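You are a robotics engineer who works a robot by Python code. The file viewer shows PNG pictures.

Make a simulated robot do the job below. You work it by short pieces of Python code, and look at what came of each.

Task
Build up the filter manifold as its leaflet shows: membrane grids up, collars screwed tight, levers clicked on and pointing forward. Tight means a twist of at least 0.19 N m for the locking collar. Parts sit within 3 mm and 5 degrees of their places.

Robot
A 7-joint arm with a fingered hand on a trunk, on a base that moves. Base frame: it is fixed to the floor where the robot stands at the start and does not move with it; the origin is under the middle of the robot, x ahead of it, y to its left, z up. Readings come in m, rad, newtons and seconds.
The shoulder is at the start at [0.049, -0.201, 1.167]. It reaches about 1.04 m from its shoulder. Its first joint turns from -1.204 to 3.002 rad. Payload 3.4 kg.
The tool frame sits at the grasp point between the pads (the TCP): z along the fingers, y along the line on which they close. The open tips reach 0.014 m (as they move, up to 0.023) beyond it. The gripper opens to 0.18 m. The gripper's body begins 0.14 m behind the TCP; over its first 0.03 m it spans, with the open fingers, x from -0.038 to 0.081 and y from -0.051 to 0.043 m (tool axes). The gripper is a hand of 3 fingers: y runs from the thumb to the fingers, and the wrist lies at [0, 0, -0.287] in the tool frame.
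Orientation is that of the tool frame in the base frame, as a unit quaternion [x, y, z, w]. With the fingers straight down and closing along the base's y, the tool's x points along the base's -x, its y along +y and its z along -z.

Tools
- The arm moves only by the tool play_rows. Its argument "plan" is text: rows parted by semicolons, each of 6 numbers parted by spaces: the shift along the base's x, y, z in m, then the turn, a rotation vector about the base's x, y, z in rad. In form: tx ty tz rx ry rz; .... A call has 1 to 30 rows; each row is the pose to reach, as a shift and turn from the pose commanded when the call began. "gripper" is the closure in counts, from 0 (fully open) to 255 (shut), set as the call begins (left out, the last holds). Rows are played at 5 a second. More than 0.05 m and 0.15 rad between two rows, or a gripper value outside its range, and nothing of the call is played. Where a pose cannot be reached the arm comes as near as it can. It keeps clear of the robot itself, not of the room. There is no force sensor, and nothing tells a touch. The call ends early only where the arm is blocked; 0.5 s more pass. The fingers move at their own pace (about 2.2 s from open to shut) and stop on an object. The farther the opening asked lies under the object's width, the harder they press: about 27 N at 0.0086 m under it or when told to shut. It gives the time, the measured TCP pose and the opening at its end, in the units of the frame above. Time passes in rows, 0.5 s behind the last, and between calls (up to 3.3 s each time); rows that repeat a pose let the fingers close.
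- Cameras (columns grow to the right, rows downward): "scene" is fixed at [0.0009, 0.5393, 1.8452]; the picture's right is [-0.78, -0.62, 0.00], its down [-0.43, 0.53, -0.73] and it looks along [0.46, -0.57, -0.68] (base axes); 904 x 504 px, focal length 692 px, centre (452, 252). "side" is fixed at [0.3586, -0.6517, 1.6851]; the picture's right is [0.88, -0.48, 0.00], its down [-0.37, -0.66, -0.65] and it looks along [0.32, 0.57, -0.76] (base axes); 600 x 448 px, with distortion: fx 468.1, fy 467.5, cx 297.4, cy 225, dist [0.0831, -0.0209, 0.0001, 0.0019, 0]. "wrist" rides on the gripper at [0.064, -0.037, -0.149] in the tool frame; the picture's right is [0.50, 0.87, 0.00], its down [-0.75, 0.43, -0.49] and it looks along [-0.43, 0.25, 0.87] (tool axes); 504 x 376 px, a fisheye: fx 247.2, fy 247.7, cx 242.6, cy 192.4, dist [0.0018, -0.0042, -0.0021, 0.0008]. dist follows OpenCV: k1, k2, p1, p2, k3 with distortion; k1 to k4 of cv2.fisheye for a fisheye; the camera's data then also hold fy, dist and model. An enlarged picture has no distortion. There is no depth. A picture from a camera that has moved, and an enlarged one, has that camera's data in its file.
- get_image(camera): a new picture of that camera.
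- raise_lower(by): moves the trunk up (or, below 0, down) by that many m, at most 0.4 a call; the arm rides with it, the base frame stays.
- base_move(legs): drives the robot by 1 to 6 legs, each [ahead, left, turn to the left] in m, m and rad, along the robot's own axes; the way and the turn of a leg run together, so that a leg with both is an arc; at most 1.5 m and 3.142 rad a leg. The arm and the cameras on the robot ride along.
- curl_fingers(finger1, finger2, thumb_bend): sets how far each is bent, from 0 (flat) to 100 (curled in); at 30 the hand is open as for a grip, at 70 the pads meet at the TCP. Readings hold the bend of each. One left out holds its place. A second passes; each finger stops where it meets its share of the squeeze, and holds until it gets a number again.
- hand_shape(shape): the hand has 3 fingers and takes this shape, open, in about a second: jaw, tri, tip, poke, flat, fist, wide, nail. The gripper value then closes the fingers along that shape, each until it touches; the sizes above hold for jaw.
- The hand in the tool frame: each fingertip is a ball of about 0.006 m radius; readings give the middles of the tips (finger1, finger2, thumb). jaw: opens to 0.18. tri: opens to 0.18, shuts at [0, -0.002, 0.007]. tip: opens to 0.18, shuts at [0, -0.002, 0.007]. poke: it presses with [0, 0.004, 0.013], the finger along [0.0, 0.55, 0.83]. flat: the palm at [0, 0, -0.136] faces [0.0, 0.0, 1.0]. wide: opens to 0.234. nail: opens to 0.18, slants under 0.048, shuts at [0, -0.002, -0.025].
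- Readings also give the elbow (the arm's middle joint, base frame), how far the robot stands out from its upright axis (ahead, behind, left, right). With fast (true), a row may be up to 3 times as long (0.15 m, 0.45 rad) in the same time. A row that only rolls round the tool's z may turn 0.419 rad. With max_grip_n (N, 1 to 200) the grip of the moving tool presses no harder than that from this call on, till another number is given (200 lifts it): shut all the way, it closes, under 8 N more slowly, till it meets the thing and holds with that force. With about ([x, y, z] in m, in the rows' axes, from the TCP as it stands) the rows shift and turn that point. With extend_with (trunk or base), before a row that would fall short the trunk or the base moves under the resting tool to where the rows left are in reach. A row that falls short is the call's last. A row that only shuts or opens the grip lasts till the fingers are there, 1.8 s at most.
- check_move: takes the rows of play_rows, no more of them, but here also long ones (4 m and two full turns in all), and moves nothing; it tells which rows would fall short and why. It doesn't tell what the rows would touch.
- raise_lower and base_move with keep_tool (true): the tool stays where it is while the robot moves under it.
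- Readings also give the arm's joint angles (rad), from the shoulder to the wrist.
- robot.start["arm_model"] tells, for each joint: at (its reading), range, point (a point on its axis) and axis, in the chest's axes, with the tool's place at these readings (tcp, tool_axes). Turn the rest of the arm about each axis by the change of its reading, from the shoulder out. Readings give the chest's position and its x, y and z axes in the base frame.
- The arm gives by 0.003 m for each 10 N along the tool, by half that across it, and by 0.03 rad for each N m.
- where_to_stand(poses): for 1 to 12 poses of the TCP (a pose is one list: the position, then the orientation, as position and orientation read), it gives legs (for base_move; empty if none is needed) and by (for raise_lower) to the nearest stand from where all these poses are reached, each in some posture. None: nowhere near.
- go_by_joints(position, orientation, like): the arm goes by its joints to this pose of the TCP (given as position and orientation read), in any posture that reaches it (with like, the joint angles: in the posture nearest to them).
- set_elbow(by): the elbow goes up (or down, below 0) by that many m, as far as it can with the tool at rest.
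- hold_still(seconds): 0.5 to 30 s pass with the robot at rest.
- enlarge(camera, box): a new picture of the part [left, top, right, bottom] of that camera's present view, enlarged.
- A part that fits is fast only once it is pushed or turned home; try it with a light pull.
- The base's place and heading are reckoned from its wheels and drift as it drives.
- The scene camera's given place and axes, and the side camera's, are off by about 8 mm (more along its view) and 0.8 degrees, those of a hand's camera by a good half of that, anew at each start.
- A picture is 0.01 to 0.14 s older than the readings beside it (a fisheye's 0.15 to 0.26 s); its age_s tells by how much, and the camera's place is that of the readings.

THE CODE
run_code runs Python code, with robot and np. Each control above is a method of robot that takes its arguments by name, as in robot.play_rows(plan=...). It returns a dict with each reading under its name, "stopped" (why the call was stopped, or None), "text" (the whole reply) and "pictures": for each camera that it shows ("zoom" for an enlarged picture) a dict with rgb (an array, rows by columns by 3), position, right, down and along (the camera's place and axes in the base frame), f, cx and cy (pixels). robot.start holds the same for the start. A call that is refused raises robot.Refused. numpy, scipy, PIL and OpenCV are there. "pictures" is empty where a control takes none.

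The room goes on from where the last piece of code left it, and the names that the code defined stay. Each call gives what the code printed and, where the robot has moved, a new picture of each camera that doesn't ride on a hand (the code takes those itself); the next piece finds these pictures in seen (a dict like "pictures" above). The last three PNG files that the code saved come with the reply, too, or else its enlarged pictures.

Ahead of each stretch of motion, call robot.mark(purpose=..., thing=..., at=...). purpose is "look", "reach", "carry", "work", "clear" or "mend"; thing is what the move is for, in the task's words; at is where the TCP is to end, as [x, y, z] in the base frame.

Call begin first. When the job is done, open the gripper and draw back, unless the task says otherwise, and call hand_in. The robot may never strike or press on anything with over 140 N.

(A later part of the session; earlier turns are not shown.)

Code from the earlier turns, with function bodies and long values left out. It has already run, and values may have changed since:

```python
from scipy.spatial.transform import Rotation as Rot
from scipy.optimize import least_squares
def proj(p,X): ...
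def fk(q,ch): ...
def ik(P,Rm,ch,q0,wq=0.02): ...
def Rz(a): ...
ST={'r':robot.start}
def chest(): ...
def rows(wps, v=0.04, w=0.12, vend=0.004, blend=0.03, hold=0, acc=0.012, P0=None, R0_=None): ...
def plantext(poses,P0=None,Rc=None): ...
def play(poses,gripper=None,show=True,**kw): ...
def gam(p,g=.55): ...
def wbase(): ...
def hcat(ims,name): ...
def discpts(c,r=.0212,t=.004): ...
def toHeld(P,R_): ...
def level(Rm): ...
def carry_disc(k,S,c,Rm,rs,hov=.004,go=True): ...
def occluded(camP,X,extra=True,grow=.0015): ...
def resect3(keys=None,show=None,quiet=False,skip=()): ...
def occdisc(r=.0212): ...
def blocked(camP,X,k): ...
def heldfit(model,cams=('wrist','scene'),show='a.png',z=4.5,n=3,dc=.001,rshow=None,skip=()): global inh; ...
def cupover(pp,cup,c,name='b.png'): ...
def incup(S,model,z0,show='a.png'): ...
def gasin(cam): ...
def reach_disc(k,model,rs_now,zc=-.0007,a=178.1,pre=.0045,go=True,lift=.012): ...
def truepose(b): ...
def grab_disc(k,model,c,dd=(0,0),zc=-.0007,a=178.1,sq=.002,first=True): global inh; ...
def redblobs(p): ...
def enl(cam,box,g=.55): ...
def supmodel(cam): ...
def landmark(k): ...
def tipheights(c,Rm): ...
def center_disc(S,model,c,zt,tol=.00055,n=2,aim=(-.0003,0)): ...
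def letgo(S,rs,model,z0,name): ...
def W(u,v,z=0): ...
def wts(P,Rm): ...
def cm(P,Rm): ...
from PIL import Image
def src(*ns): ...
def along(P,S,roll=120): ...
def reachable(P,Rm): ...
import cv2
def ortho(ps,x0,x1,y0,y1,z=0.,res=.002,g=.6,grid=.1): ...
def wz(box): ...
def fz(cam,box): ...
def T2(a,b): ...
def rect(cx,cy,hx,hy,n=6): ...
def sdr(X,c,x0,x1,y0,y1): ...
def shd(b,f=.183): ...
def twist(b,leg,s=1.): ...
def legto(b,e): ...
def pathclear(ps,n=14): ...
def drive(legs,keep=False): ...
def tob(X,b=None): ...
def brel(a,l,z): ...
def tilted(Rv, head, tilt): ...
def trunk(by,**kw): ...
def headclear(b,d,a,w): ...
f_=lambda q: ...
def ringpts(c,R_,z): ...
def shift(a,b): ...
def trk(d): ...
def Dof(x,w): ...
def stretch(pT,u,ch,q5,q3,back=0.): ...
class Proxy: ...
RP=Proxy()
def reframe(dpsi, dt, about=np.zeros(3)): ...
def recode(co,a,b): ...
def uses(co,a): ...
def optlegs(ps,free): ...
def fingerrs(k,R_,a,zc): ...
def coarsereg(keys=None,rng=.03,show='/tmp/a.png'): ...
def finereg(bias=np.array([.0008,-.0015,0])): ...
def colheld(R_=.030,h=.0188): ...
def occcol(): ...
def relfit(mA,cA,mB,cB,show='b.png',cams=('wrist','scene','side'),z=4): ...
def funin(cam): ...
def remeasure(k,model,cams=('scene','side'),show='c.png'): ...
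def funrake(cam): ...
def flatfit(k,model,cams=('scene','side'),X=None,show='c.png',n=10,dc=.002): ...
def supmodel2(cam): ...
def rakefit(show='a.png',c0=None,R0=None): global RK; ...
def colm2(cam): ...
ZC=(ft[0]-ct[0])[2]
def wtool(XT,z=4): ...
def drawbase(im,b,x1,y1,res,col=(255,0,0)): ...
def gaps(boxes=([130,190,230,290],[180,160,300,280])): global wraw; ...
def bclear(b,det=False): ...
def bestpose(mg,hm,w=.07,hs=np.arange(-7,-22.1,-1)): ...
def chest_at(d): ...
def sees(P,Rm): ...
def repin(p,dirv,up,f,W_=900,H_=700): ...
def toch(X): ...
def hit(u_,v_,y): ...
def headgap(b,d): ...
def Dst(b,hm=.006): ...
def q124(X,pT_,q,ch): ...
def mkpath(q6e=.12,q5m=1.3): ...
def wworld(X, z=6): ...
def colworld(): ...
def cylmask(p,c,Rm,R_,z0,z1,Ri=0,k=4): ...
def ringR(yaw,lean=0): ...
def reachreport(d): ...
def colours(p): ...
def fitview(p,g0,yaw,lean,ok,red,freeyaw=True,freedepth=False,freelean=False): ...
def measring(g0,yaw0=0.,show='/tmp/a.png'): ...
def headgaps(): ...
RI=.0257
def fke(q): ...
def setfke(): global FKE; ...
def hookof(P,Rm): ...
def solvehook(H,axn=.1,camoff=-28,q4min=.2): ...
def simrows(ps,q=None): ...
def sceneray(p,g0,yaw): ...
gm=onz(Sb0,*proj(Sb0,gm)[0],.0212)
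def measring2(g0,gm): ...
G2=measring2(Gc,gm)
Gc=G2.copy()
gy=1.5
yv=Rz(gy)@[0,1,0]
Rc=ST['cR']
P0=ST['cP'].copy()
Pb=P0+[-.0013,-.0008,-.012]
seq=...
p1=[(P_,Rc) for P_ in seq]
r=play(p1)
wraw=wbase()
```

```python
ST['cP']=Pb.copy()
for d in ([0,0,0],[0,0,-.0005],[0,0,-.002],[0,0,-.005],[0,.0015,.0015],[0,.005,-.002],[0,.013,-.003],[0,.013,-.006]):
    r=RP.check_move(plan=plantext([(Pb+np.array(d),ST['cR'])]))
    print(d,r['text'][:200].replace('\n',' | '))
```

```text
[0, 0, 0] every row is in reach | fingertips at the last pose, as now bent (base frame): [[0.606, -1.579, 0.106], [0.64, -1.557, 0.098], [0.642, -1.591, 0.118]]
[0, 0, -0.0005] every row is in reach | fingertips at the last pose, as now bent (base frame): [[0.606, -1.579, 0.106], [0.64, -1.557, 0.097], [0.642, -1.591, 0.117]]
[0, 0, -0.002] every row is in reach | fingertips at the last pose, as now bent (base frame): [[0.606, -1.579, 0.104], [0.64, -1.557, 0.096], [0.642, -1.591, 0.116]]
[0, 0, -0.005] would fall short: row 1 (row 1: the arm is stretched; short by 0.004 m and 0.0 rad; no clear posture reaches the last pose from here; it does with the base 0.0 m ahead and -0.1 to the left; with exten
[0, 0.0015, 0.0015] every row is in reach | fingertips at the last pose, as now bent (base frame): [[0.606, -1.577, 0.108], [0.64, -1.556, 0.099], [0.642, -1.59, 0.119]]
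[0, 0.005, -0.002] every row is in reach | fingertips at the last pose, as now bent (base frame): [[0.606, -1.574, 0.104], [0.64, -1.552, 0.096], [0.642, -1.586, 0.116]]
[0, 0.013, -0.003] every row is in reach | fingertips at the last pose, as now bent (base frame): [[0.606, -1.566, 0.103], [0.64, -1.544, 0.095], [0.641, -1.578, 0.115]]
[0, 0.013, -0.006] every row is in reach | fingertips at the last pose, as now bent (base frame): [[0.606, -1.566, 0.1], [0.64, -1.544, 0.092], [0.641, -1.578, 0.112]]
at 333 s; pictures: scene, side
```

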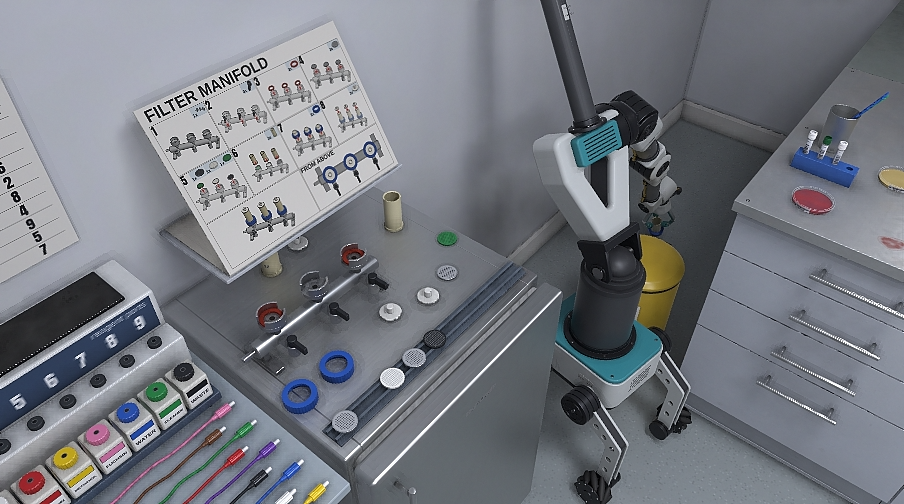

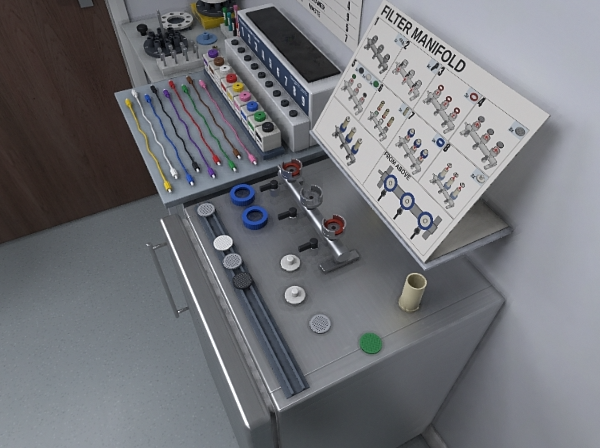

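```python
ST['cP']=ST['P'].copy();P0_=ST['cP'].copy();Rk_=ST['cR'].copy()
st=[(P0_+yv*s+np.array([0,0,z]),Rk_) for s,z in [(.004,-.0025),(.016,-.004),(.045,-.003),(.080,.008),(.100,.035),(.108,.05)]]
r=RP.check_move(plan=plantext(st));print(r['text'][:120])
if r['text'].startswith('every row'):
    RP.mark(purpose='mend',thing='gasket on the floor',at=[float(x) for x in st[-1][0]])
    play(st)
    w=RP.get_image(camera='wrist')['pictures']['wrist']
    Image.fromarray(gam(w,.6)).resize((1008,752),Image.BICUBIC).save('/tmp/a.png')
    print(ST['r']['text'])
```

```text
would fall short: row 2 (row 2: the arm is stretched; short by 0.011 m and 0.0 rad; another posture of the arm reaches t
at 333 s; pictures: scene, side
```

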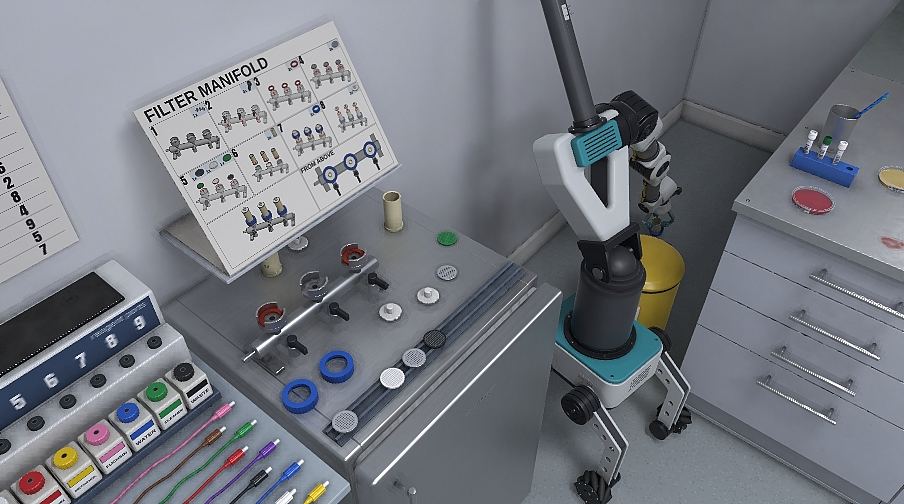

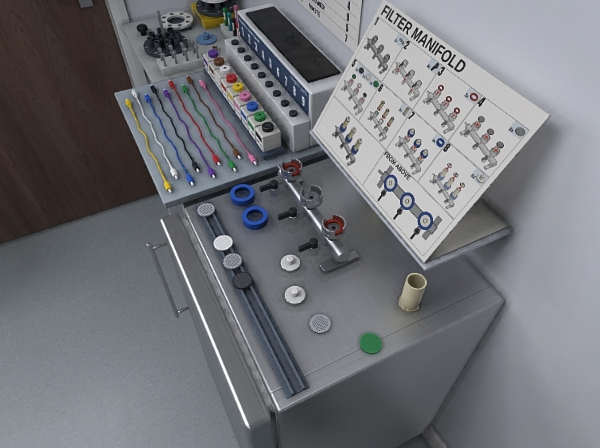

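```python
print(r['text'])
def mkst(L): return [(P0_+yv*s+np.array([0,0,z]),Rk_) for s,z in L]
tail=[(.045,-.003),(.080,.008),(.100,.035),(.108,.05)]
for L in ([(.004,-.0025),(.016,-.004)],[(.005,-.002),(.016,-.003)],[(.008,-.003),(.02,-.004)],[(.013,-.004)],[(.008,-.003)],[(.004,-.001),(.016,-.004)],[(.006,-.003),(.02,-.004)],[(.01,-.004),(.025,-.004)]):
    for T in ([],tail):
        r=RP.check_move(plan=plantext(mkst(L+T)));print(L,len(T),r['text'][:110].split('\n')[0])
```

```text
would fall short: row 2 (row 2: the arm is stretched; short by 0.011 m and 0.0 rad; another posture of the arm reaches the last pose; with extend_with the robot looks for a place from which the rows are in reach)
fingertips at the last pose, as now bent (base frame): [[0.602, -1.471, 0.156], [0.636, -1.45, 0.148], [0.638, -1.483, 0.168]]
[(0.004, -0.0025), (0.016, -0.004)] 0 every row is in reach
[(0.004, -0.0025), (0.016, -0.004)] 4 would fall short: row 2 (row 2: the arm is stretched; short by 0.011 m and 0.0 rad; another posture of the arm
[(0.005, -0.002), (0.016, -0.003)] 0 every row is in reach
[(0.005, -0.002), (0.016, -0.003)] 4 every row is in reach
[(0.008, -0.003), (0.02, -0.004)] 0 every row is in reach
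[(0.008, -0.003), (0.02, -0.004)] 4 every row is in reach
[(0.013, -0.004)] 0 every row is in reach
[(0.013, -0.004)] 4 every row is in reach
[(0.008, -0.003)] 0 every row is in reach
[(0.008, -0.003)] 4 every row is in reach
[(0.004, -0.001), (0.016, -0.004)] 0 every row is in reach
[(0.004, -0.001), (0.016, -0.004)] 4 every row is in reach
[(0.006, -0.003), (0.02, -0.004)] 0 every row is in reach
[(0.006, -0.003), (0.02, -0.004)] 4 every row is in reach
[(0.01, -0.004), (0.025, -0.004)] 0 every row is in reach
[(0.01, -0.004), (0.025, -0.004)] 4 every row is in reach
at 333 s; pictures: scene, side
```

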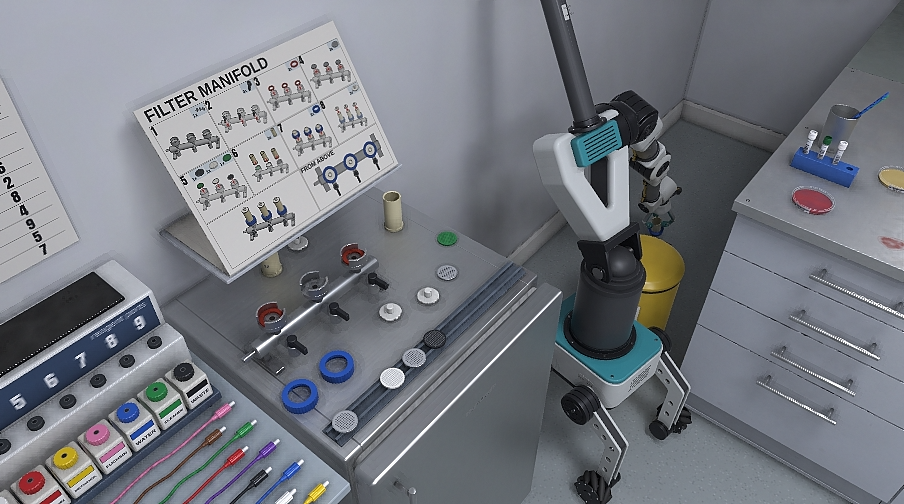

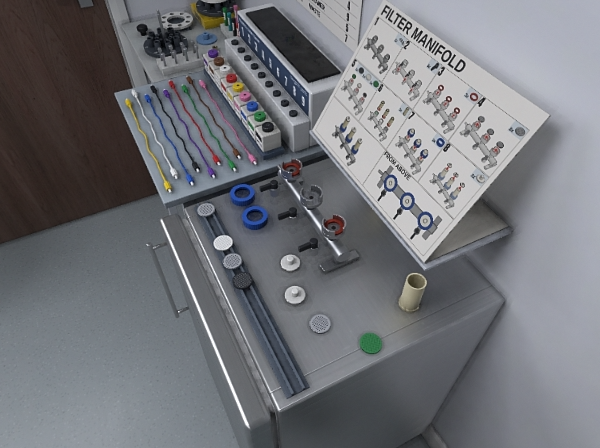

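```python
st=mkst([(0.006,-0.003),(0.02,-0.004)]+tail)
r=RP.check_move(plan=plantext(st))
if r['text'].startswith('every row'):
    RP.mark(purpose='mend',thing='gasket on the floor',at=[float(x) for x in st[-1][0]])
    play(st)
    w=RP.get_image(camera='wrist')['pictures']['wrist']
    Image.fromarray(gam(w,.6)).resize((1008,752),Image.BICUBIC).save('/tmp/a.png')
    print(ST['r']['text'])
```

```text
t 334.8 stop None P [ 0.6214 -1.4611  0.1635] open 0.0238 bend [63.0, 62.0, 63.0] q [-0.07, 0.92, -0.29, 1.26, 0.03, -0.51, -1.62] | err mm [-0.6  3.6  3.3] deg [-0.17  0.12  0.08]
t: 334.8
position: [0.6238, -1.4634, 0.1635]
orientation: [-0.304, 0.919, -0.25, -0.022]
opening: 0.0238
shape: fingers
bend: [63.0, 62.0, 63.0]
fingertips: [[0.0205, 0.0106, 0.0072], [-0.0209, 0.0112, 0.008], [0.0, -0.0217, 0.007]]
joint angles: [-0.066, 0.916, -0.291, 1.257, 0.033, -0.508, -1.625]
elbow: [0.3967, -1.1967, 0.6999]
joints allow a turn about the tool's z of: [6.283, -2.967]
trunk travel left (down, up): [-0.031, 0.512]
robot x, y, heading: [0.4275, -0.6931, -0.182]
stands out: [0.55, 0.288, 0.271, 0.751]
chest position: [0.5788, -0.723, 0.9228]
chest axes: [[0.8514, -0.1521, -0.5019], [0.1794, 0.9838, 0.0062], [0.4928, -0.0953, 0.8649]]
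at 335 s; pictures: scene, side, a.png
```

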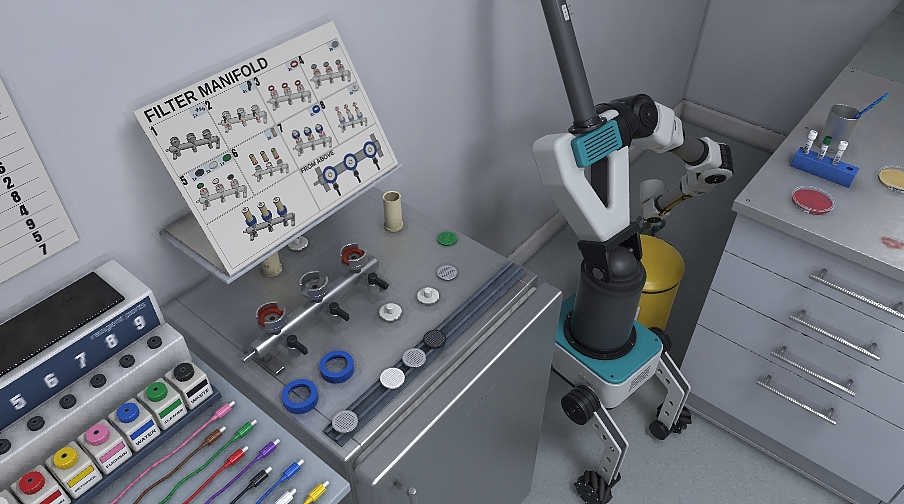

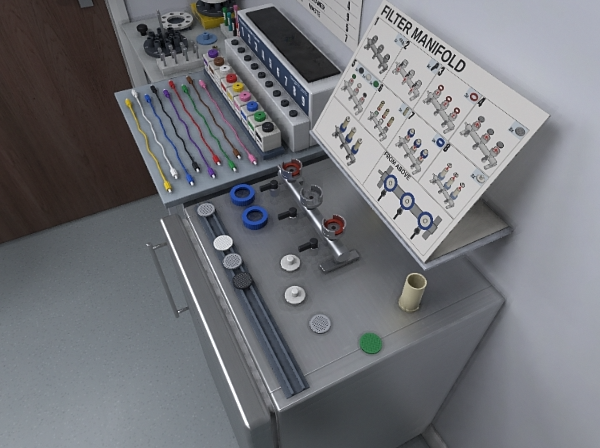

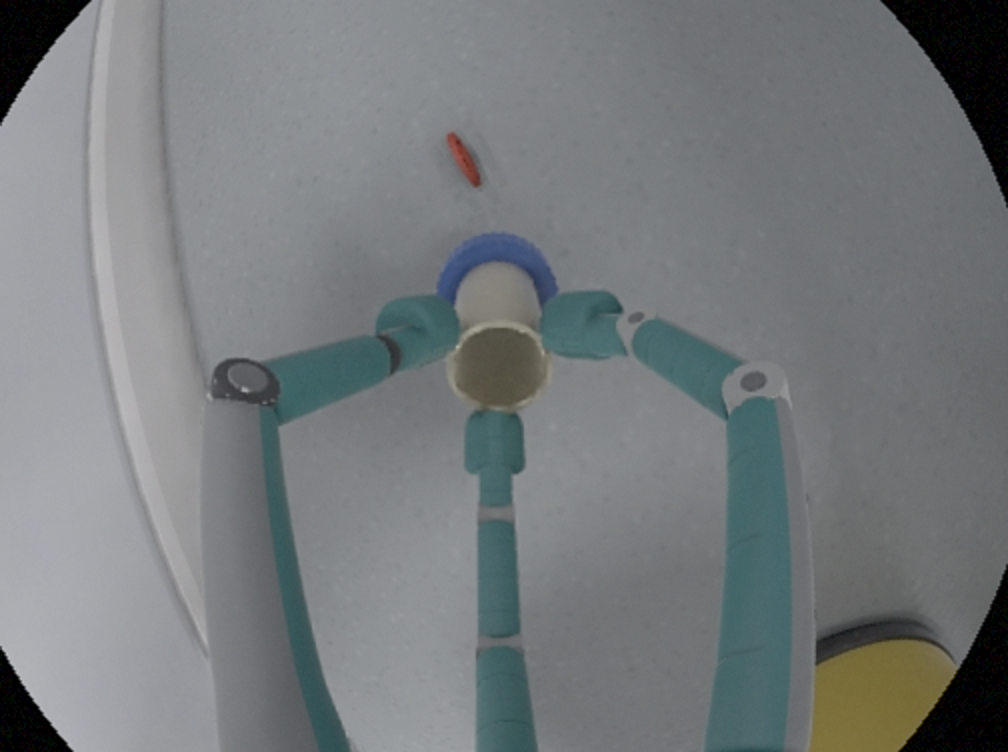

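```python
pw=wworld(np.array(Gc)+[0,.01,0],6)
red,blue,teal=colours(pw)
c,yw,_=fitview(pw,np.array(Gc)+[0,.01,0],gy,0,np.ones_like(red,bool),red,freeyaw=True)
ry=(c-pw['position']);ry/=np.linalg.norm(ry)
print(c,yw,_, 'on z .0212',pw['position']+ry*(0.0212-pw['position'][2])/ry[2])
i=gam(pw,.55);m=cylmask(pw,c,ringR(yw),.02115,-.0021,.0021,.01397);cs,_=cv2.findContours((m>.5).astype(np.uint8),cv2.RETR_LIST,cv2.CHAIN_APPROX_NONE);cv2.drawContours(i,cs,-1,(0,255,0),1);Image.fromarray(i).resize((1008,1008),Image.BICUBIC).save('/tmp/a.png')
```

```text
[ 0.6353 -1.6095  0.0141] 3.272099723414292 0.0 on z .0212 [ 0.634  -1.606   0.0212]
at 335 s; pictures: a.png
```

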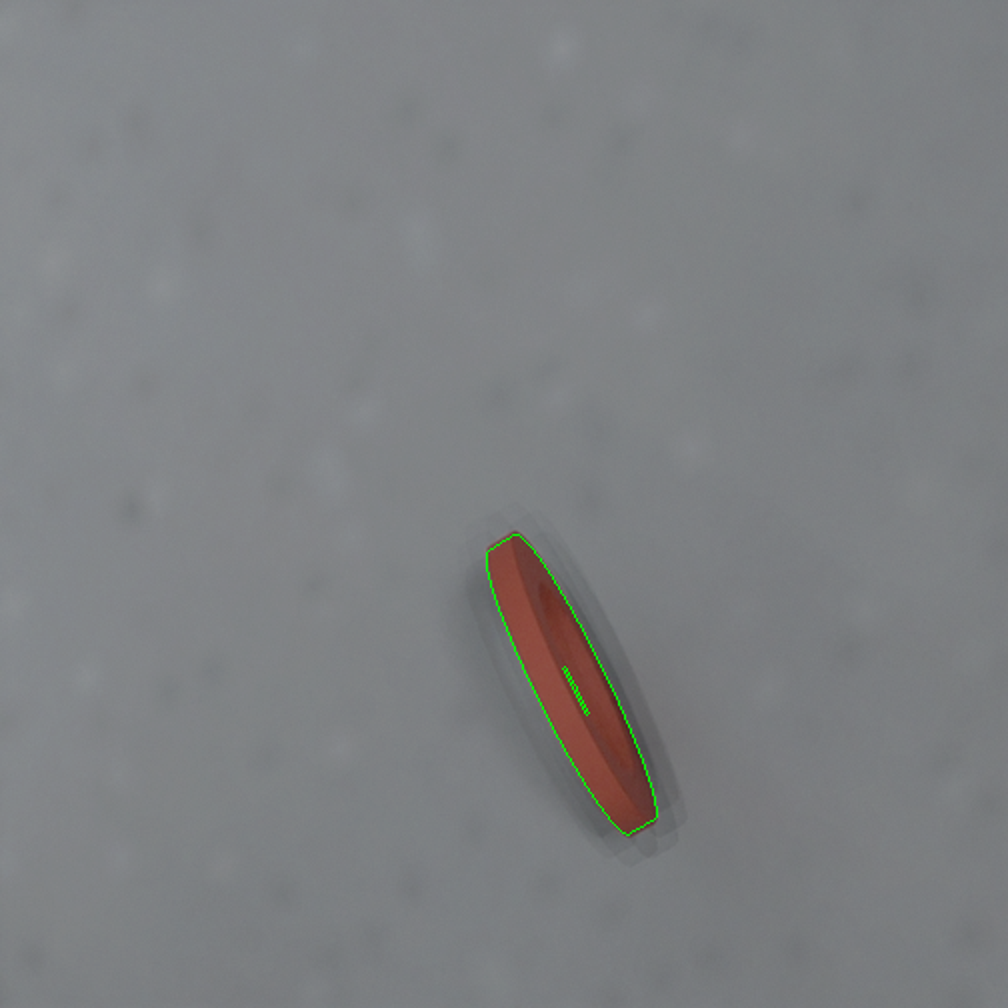

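```python
print(RK[0],ZC,RI); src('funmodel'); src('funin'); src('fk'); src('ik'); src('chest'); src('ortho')
o=rakefit(show='b.png')
pw=wworld(np.array([0.634,-1.606,0.0212]),6);red,blue,teal=colours(pw)
c,yw,ln=fitview(pw,np.array([0.634,-1.606,0.0212]),3,0,np.ones_like(red,bool),red,freeyaw=True,freedepth=True);print(c,yw)
setfke();q=np.array(ST['r']['joint angles']);J=fk(q,chest())[2];print(np.round(J,3))
Sh=np.array(J[1]);
for P in (ST['P'],ST['P']+[0,.04,.02],ST['P']+[0,.08,.02],ST['P']+[0,.12,.02],ST['P']+[0,.18,.02]):
    qq,e=ik(P-FKE[0],FKE[1].T@ST['R'],chest(),q,.03);Jq=np.array(fk(qq,chest())[2]);W=Jq[5];a=(W-Sh)/np.linalg.norm(W-Sh);E=Jq[3];c0=Sh+a*((E-Sh)@a);rr=np.linalg.norm(E-c0)
    print(P.round(3),qq.round(2),'elbow',E.round(3),'min x',(c0[0]-rr*np.sqrt(1-a[0]**2)).round(3),'wrist',W.round(3))
```

```text
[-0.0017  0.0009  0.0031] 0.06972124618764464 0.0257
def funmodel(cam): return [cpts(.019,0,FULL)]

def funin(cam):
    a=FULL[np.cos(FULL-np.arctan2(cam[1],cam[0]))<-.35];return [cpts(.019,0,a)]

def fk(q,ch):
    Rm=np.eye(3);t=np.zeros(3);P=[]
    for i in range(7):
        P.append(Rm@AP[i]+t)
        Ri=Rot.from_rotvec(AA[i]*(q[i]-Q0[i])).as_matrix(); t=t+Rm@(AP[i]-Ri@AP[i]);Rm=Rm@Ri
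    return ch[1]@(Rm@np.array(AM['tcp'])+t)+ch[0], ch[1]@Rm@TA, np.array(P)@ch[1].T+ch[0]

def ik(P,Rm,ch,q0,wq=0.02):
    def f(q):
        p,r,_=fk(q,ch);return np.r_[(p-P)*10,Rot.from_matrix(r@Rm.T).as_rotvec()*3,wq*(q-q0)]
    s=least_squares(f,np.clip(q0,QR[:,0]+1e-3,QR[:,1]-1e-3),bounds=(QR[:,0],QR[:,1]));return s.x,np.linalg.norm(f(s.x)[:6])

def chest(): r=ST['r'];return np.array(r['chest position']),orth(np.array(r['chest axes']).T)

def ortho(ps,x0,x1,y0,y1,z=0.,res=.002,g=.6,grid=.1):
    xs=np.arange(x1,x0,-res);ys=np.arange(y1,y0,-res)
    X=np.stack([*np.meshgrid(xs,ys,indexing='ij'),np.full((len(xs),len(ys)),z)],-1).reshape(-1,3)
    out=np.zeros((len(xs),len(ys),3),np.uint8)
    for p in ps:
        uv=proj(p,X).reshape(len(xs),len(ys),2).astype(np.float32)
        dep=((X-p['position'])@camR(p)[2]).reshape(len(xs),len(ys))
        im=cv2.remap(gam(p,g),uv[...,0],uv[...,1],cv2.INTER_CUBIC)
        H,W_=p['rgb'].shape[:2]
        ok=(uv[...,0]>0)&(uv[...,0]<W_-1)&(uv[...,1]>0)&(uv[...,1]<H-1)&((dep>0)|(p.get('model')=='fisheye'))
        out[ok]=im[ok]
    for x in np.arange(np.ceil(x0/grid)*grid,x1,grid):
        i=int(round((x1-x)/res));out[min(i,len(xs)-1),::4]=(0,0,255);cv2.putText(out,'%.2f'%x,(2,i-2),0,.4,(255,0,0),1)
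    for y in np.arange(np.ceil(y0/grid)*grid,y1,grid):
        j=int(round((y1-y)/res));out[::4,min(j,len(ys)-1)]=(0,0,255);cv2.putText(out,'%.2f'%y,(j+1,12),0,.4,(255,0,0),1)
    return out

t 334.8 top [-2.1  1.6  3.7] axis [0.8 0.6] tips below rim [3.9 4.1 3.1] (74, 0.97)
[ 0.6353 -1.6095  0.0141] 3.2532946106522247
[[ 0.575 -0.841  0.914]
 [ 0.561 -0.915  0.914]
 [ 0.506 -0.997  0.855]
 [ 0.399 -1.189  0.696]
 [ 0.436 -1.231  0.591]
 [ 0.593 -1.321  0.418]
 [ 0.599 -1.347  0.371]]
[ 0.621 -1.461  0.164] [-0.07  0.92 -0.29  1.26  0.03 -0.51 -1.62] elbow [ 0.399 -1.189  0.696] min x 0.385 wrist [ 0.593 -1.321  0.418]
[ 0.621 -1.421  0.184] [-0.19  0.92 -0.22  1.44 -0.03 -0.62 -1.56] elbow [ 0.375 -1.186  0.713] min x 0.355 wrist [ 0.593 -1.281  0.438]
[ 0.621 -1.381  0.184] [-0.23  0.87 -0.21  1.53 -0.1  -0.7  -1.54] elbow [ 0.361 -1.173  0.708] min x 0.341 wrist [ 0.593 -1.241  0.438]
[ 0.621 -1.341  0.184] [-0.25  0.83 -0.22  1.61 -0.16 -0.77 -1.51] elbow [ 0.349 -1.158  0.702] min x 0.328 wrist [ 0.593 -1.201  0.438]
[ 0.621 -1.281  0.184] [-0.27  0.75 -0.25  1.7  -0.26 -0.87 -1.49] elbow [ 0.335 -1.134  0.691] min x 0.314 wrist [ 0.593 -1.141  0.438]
at 335 s; pictures: b.png
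```

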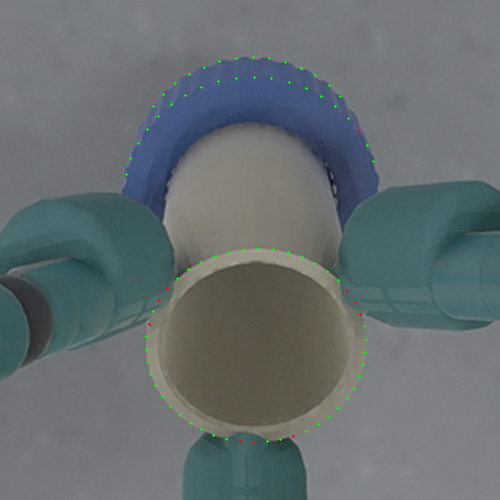

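```python
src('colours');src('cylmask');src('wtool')
cam=pw['position'];ry=(c-cam)/np.linalg.norm(c-cam);print(cam,ry,np.linalg.norm(c-cam))
for dd in (-.012,-.006,0,.006):
    c2,yw2,_=fitview(pw,c+ry*dd,3,0,np.ones_like(red,bool),red,freeyaw=True,freedepth=True);print(dd,c2,yw2)
# edge-based size
def ringedge(pw,c,yw):
    Rr=ringR(yw);camr=Rr.T@(pw['position']-c);out=[]
    im=pw['rgb'].astype(np.float32);sig=(im[...,0]-im[...,2])/(im.sum(-1)/3+5)
    return sig
sig=ringedge(pw,c,yw);print(np.percentile(sig,[5,50,99,99.9]))
Image.fromarray(np.hstack([np.clip(sig*200+30,0,255),red*255]).astype(np.uint8)).resize((2016,1008),Image.NEAREST).crop((400,450,1800,900)).save('/tmp/a.png')
```

```text
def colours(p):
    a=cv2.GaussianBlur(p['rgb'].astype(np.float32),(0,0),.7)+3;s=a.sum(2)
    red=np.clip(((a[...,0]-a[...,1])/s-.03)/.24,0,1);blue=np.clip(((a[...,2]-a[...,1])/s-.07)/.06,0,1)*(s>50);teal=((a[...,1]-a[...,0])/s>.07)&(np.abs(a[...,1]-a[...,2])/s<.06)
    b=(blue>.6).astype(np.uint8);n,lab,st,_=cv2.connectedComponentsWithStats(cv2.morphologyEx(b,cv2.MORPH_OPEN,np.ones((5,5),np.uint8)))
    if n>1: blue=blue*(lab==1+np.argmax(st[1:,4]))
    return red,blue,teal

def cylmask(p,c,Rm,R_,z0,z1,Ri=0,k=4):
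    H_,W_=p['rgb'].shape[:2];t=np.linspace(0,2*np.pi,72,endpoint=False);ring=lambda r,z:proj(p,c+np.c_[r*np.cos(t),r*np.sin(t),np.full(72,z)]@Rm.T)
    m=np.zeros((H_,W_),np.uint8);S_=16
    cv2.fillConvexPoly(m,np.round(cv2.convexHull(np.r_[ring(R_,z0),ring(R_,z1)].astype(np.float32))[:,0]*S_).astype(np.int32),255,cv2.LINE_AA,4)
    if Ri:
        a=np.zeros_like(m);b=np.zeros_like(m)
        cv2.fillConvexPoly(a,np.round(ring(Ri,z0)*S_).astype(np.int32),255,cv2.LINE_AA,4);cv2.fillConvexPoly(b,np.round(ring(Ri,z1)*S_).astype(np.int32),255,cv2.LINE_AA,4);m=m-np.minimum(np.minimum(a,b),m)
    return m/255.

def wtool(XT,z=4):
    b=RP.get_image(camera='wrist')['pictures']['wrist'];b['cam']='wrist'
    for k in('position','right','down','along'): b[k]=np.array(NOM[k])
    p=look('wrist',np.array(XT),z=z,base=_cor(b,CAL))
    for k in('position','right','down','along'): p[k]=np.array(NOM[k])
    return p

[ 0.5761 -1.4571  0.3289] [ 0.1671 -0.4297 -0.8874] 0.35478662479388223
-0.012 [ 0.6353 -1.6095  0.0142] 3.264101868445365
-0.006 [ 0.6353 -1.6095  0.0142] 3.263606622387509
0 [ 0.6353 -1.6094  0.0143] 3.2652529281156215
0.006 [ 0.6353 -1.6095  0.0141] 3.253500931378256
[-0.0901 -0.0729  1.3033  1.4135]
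at 335 s; pictures: a.png
```

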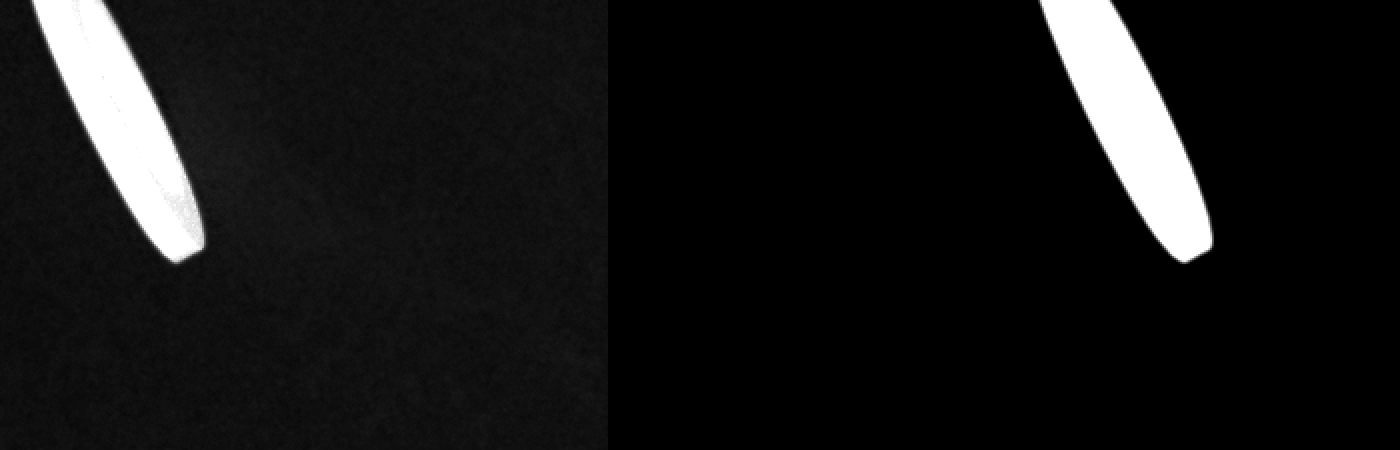

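```python
from scipy.ndimage import map_coordinates as mapc
def ringfit(pw,c0,yw0,occ=None,lean=0.,free=(0,1,2,3),show='/tmp/a.png'):
    im=pw['rgb'].astype(np.float32);sig=cv2.GaussianBlur(im[...,0]-im[...,1],(0,0),.6)
    a=(c0-pw['position'])/np.linalg.norm(c0-pw['position']);e1=np.cross(a,[0,0,1]);e1/=np.linalg.norm(e1);Bm=np.array([e1,np.cross(a,e1),a])
    t=np.linspace(0,2*np.pi,120,endpoint=False)
    def pts(x,idx=None):
        Rr=ringR(yw0+x[3],lean+x[4]);c=c0+x[:3]@Bm
        return np.vstack([proj(pw,c+np.c_[.02115*np.cos(t),.02115*np.sin(t),np.full(120,z)]@Rr.T) for z in (-.0021,.0021)])
    x=np.zeros(5);fr=list(free)
    for w_ in (6,4,3):
        uv=pts(x);h=cv2.convexHull(uv.astype(np.float32),returnPoints=False)[:,0];cen=uv.mean(0);I=[];N=[];Q=[]
        for i in h:
            k=(i//120)*120;i1,i0=k+(i+1)%120,k+(i-1)%120
            if i1 not in h or i0 not in h: continue
            d=uv[i1]-uv[i0];n=np.array([d[1],-d[0]])/np.linalg.norm(d);n*=np.sign(n@(uv[i]-cen))
            s=np.arange(-w_,w_+.01,.25);xy=uv[i]+s[:,None]*n
            if occ is not None and mapc(occ.astype(np.float32),xy[:,::-1].T,order=1).max()>0: continue
            v=mapc(sig,xy[:,::-1].T,order=1);hi,lo=v[:3].mean(),v[-3:].mean()
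            if hi-lo<15: continue
            f=np.clip((v-lo)/(hi-lo),-.1,1.1);e=-w_+np.trapezoid(f,s) if hasattr(np,'trapezoid') else -w_+np.trapz(f,s)
            I.append(i);N.append(n);Q.append(uv[i]+n*e)
        I,N,Q=map(np.array,(I,N,Q))
        def res(y):
            xx=x.copy();xx[fr]=y;return ((pts(xx)[I]-Q)*N).sum(1)
        s_=least_squares(res,x[fr],x_scale=np.array([.001,.001,.001,1,1])[fr],loss='soft_l1',f_scale=.3);x[fr]=s_.x
    if show:
        i=cv2.resize(gam(pw,.6),None,fx=2,fy=2,interpolation=cv2.INTER_CUBIC)
        for u in pts(x)[I]: cv2.circle(i,(int(round(u[0]*2+.5)),int(round(u[1]*2+.5))),1,(0,255,0),-1)
        Image.fromarray(i).save(show)
    return c0+x[:3]@Bm,yw0+x[3],lean+x[4],len(I),float(np.sqrt(np.mean(s_.fun**2)))
print(ringfit(pw,c,yw))
print(ringfit(pw,c,yw,free=(0,1,2,3,4)))
```

```text
(array([ 0.6351, -1.609 ,  0.0151]), np.float64(2.8829890106629823), np.float64(0.0), 118, 0.3237114928593502)
(array([ 0.6346, -1.6075,  0.0183]), np.float64(2.997326850992256), np.float64(-0.6836566791360765), 118, 0.1887099022682049)
at 335 s; pictures: a.png
```

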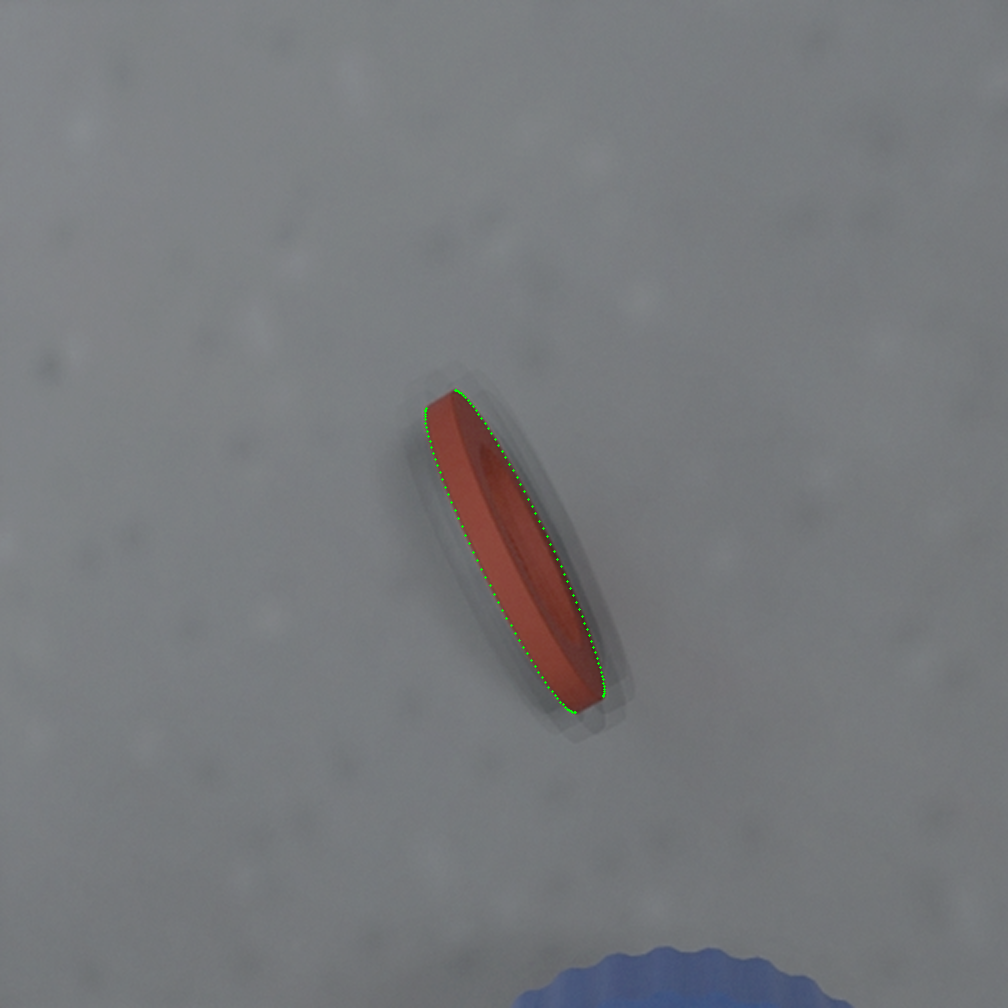

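```python
Gc=np.array([0.6343,-1.6068,0.0200]);gy=2.6;yv=Rz(gy)@np.array([0,1.,0]);RR=.02115
def hookgoal(off,Rm=None):
    Rm=ST['cR'] if Rm is None else Rm
    h=hookof(np.zeros(3),Rm)[0];return Gc+[0,0,RR]+yv*off[0]+[0,0,off[1]]-h
Ph=hookgoal((.036,.014))
ps_=rows([(Ph,ST['cR'])],v=.025,acc=.01)
r=RP.check_move(plan=plantext(ps_));print(r['text'][:100],Ph,ST['cP'])
if r['text'].startswith('every row'):
    RP.mark(purpose='mend',thing='gasket on the floor',at=[float(x) for x in Ph])
    play(ps_)
    pw=wworld(Gc,6);red,blue,teal=colours(pw);cw,Rw=colworld()
    occ=cv2.dilate(((blue>.3)|teal).astype(np.uint8),np.ones((3,3),np.uint8))>0
    c,yw,_=fitview(pw,Gc,gy,0,~occ,red,freeyaw=False)
    o=ringfit(pw,c,gy,occ,free=(0,1,2,3,4));print(o, 'cam',pw['position'],'hook',hookof(ST['P'],ST['R'])[0])
```

```text
every row is in reach
fingertips at the last pose, as now bent (base frame): [[0.6, -1.514, 0.122],  [ 0.6189 -1.5076  0.1249] [ 0.622  -1.4647  0.1602]
t 336.2 stop None P [ 0.619  -1.5051  0.1276] open 0.0238 bend [63.0, 62.0, 63.0] q [0.15, 0.87, -0.43, 0.94, 0.12, -0.34, -1.74] | err mm [0.1 2.5 2.7] deg [-0.26  0.04  0.35]
(array([ 0.6352, -1.6102,  0.018 ]), np.float64(3.10565976646717), np.float64(-0.45774783987846085), 118, 0.10278300100397005) cam [ 0.5734 -1.501   0.2929] hook [ 0.633  -1.5686  0.0582]
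at 336 s; pictures: scene, side, a.png
```

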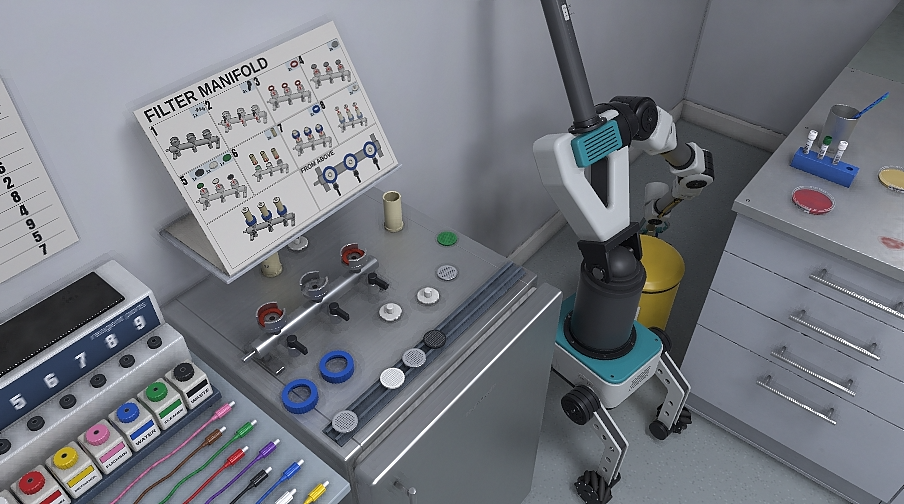

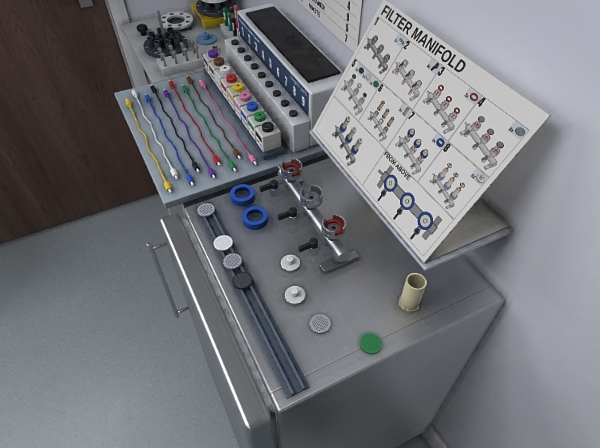

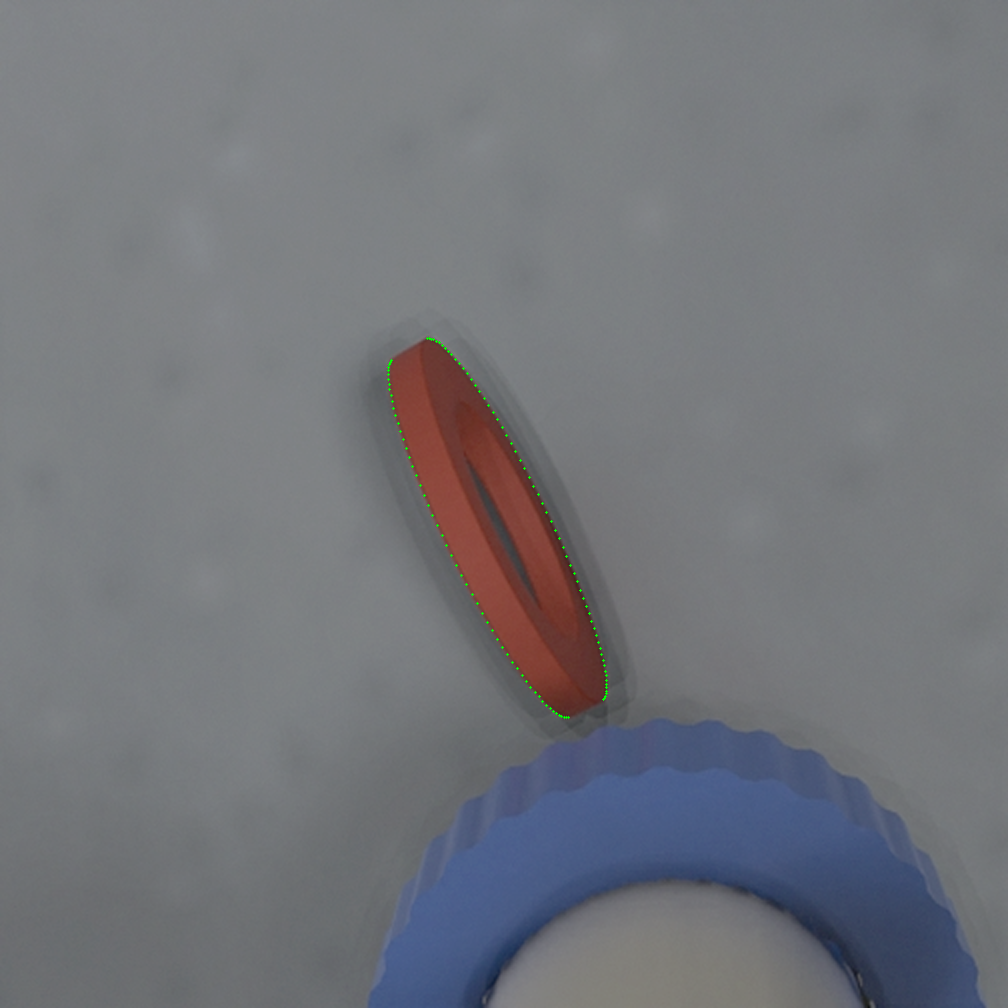

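```python
Gc=np.array([0.6350,-1.6098,0.0190]);gy=3.0;yv=Rz(gy)@np.array([0,1.,0])
def hookrel(off):   # commanded TCP that puts the hook at top+off, from the present reading
    return ST['cP']+Gc+[0,0,RR]+yv*off[0]+[0,0,off[1]]-hookof(ST['P'],ST['R'])[0]
XTc=np.array([0.012,-0.007,0.085]);pA=wtool(XTc,6)
W_=[(hookrel((.003,.007)),ST['cR']),(hookrel((.003,-.0015)),ST['cR'])]
ps_=rows(W_,v=.014,acc=.007,vend=.002,blend=.004)
r=RP.check_move(plan=plantext(ps_));print(r['text'][:100],len(ps_))
if r['text'].startswith('every row'):
    RP.mark(purpose='mend',thing='gasket on the floor',at=[float(x) for x in W_[-1][0]])
    play(ps_)
    pB=wtool(XTc,6)
    a,b=gam(pA,.55),gam(pB,.55)
    Image.fromarray(np.hstack([b,np.clip(128+(b.astype(int)-a)*2,0,255).astype(np.uint8)])).resize((1600,800),Image.BICUBIC).save('/tmp/a.png')
    print(hookof(ST['P'],ST['R'])[0]-Gc-[0,0,RR])
```

```text
every row is in reach
fingertips at the last pose, as now bent (base frame): [[0.602, -1.552, 0.102] 6
t 338.6 stop None P [ 0.6207 -1.543   0.1083] open 0.0237 bend [63.0, 62.0, 63.0] q [0.4, 0.83, -0.66, 0.6, 0.34, -0.17, -1.89] | err mm [-0.   2.7  3. ] deg [-0.24 -0.02  0.11]
[-0.0004  0.0032 -0.0013]
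at 339 s; pictures: scene, side, a.png
```

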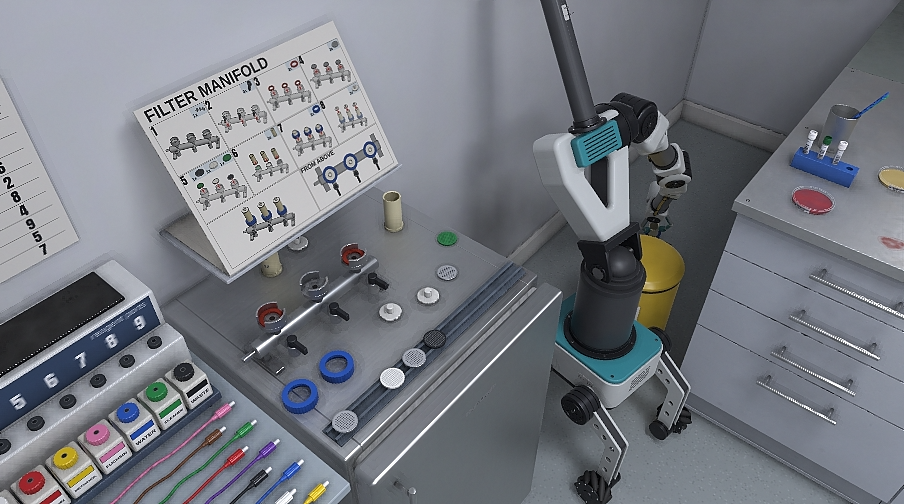

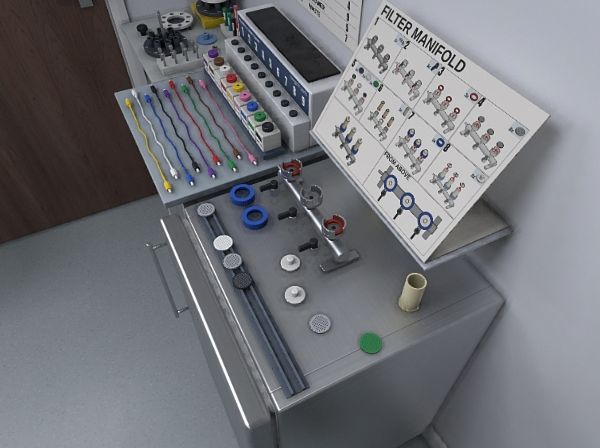

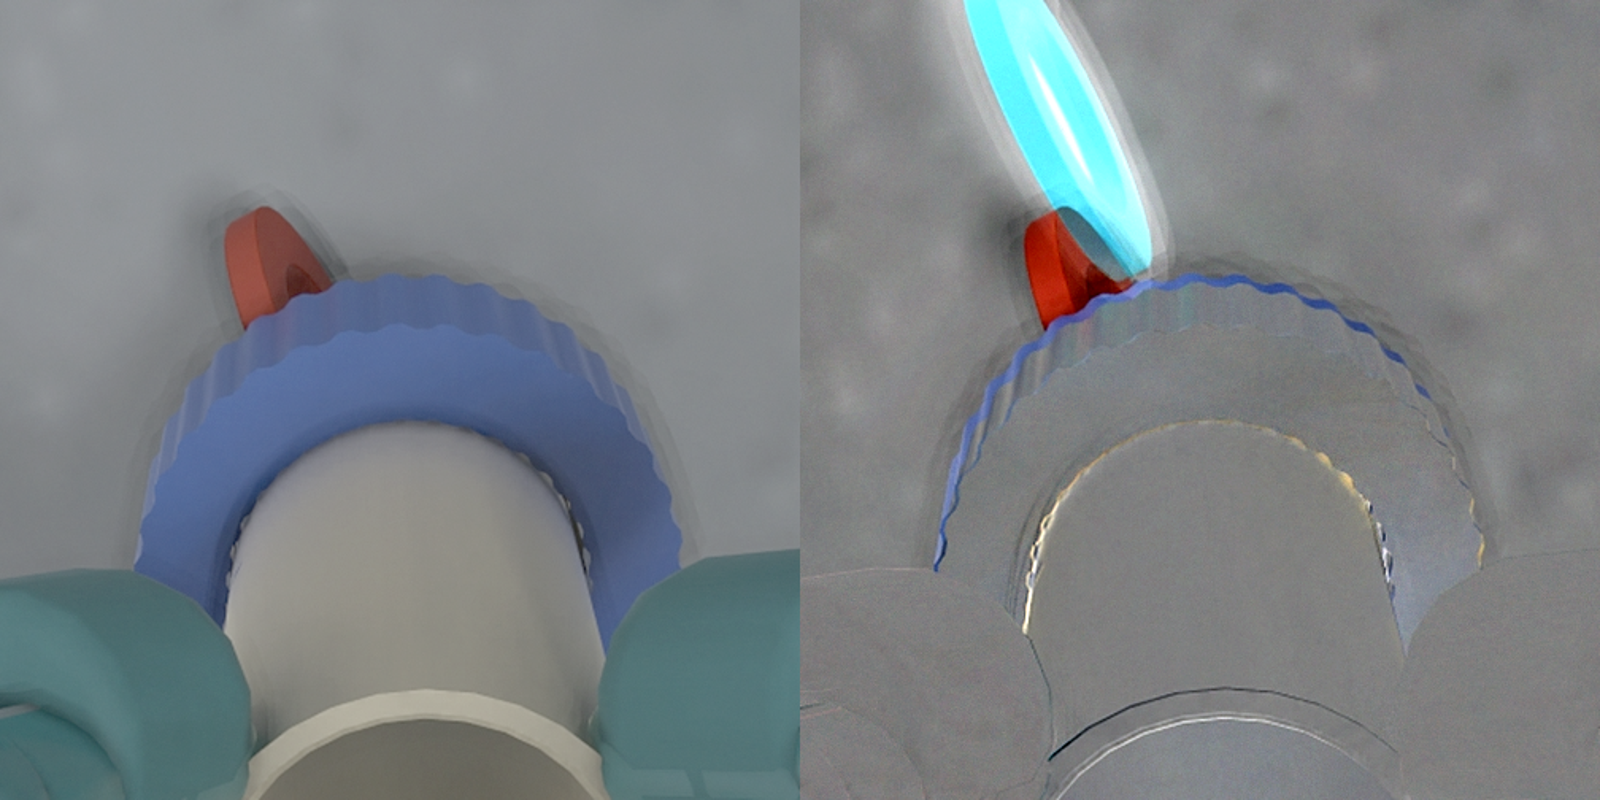

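```python
P0_=ST['cP'].copy();Rk_=ST['cR'].copy()
st=mkst([(0.10,-0.006),(0.118,0.045),(0.118,0.045)])
r=RP.check_move(plan=plantext(st));print(r['text'][:100])
if r['text'].startswith('every row'):
    RP.mark(purpose='mend',thing='gasket on the floor',at=[float(x) for x in st[-1][0]])
    play(st,fast=True)
    w=RP.get_image(camera='wrist')['pictures']['wrist']
    Image.fromarray(gam(w,.6)).resize((1008,752),Image.BICUBIC).save('/tmp/a.png')
    print(ST['r']['text'])
```

```text
every row is in reach
fingertips at the last pose, as now bent (base frame): [[0.595, -1.435, 0.147]
t 340.7 stop None P [ 0.6147 -1.4251  0.154 ] open 0.0233 bend [63.0, 62.0, 63.0] q [-0.11, 0.84, -0.24, 1.31, -0.05, -0.55, -1.62] | err mm [0.2 2.8 3.7] deg [-0.17  0.15  0.18]
t: 340.7
position: [0.6168, -1.4274, 0.154]
orientation: [-0.305, 0.919, -0.25, -0.022]
opening: 0.0233
shape: fingers
bend: [63.0, 62.0, 63.0]
fingertips: [[0.0205, 0.0106, 0.0072], [-0.0209, 0.0112, 0.008], [0.0, -0.0217, 0.007]]
joint angles: [-0.112, 0.84, -0.237, 1.309, -0.052, -0.553, -1.625]
elbow: [0.3777, -1.1721, 0.6837]
joints allow a turn about the tool's z of: [6.283, -2.967]
trunk travel left (down, up): [-0.031, 0.512]
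robot x, y, heading: [0.4275, -0.6931, -0.182]
stands out: [0.547, 0.288, 0.271, 0.717]
chest position: [0.577, -0.7231, 0.925]
chest axes: [[0.8534, -0.1526, -0.4983], [0.1794, 0.9838, 0.0059], [0.4893, -0.0945, 0.867]]
at 341 s; pictures: scene, side, a.png
```

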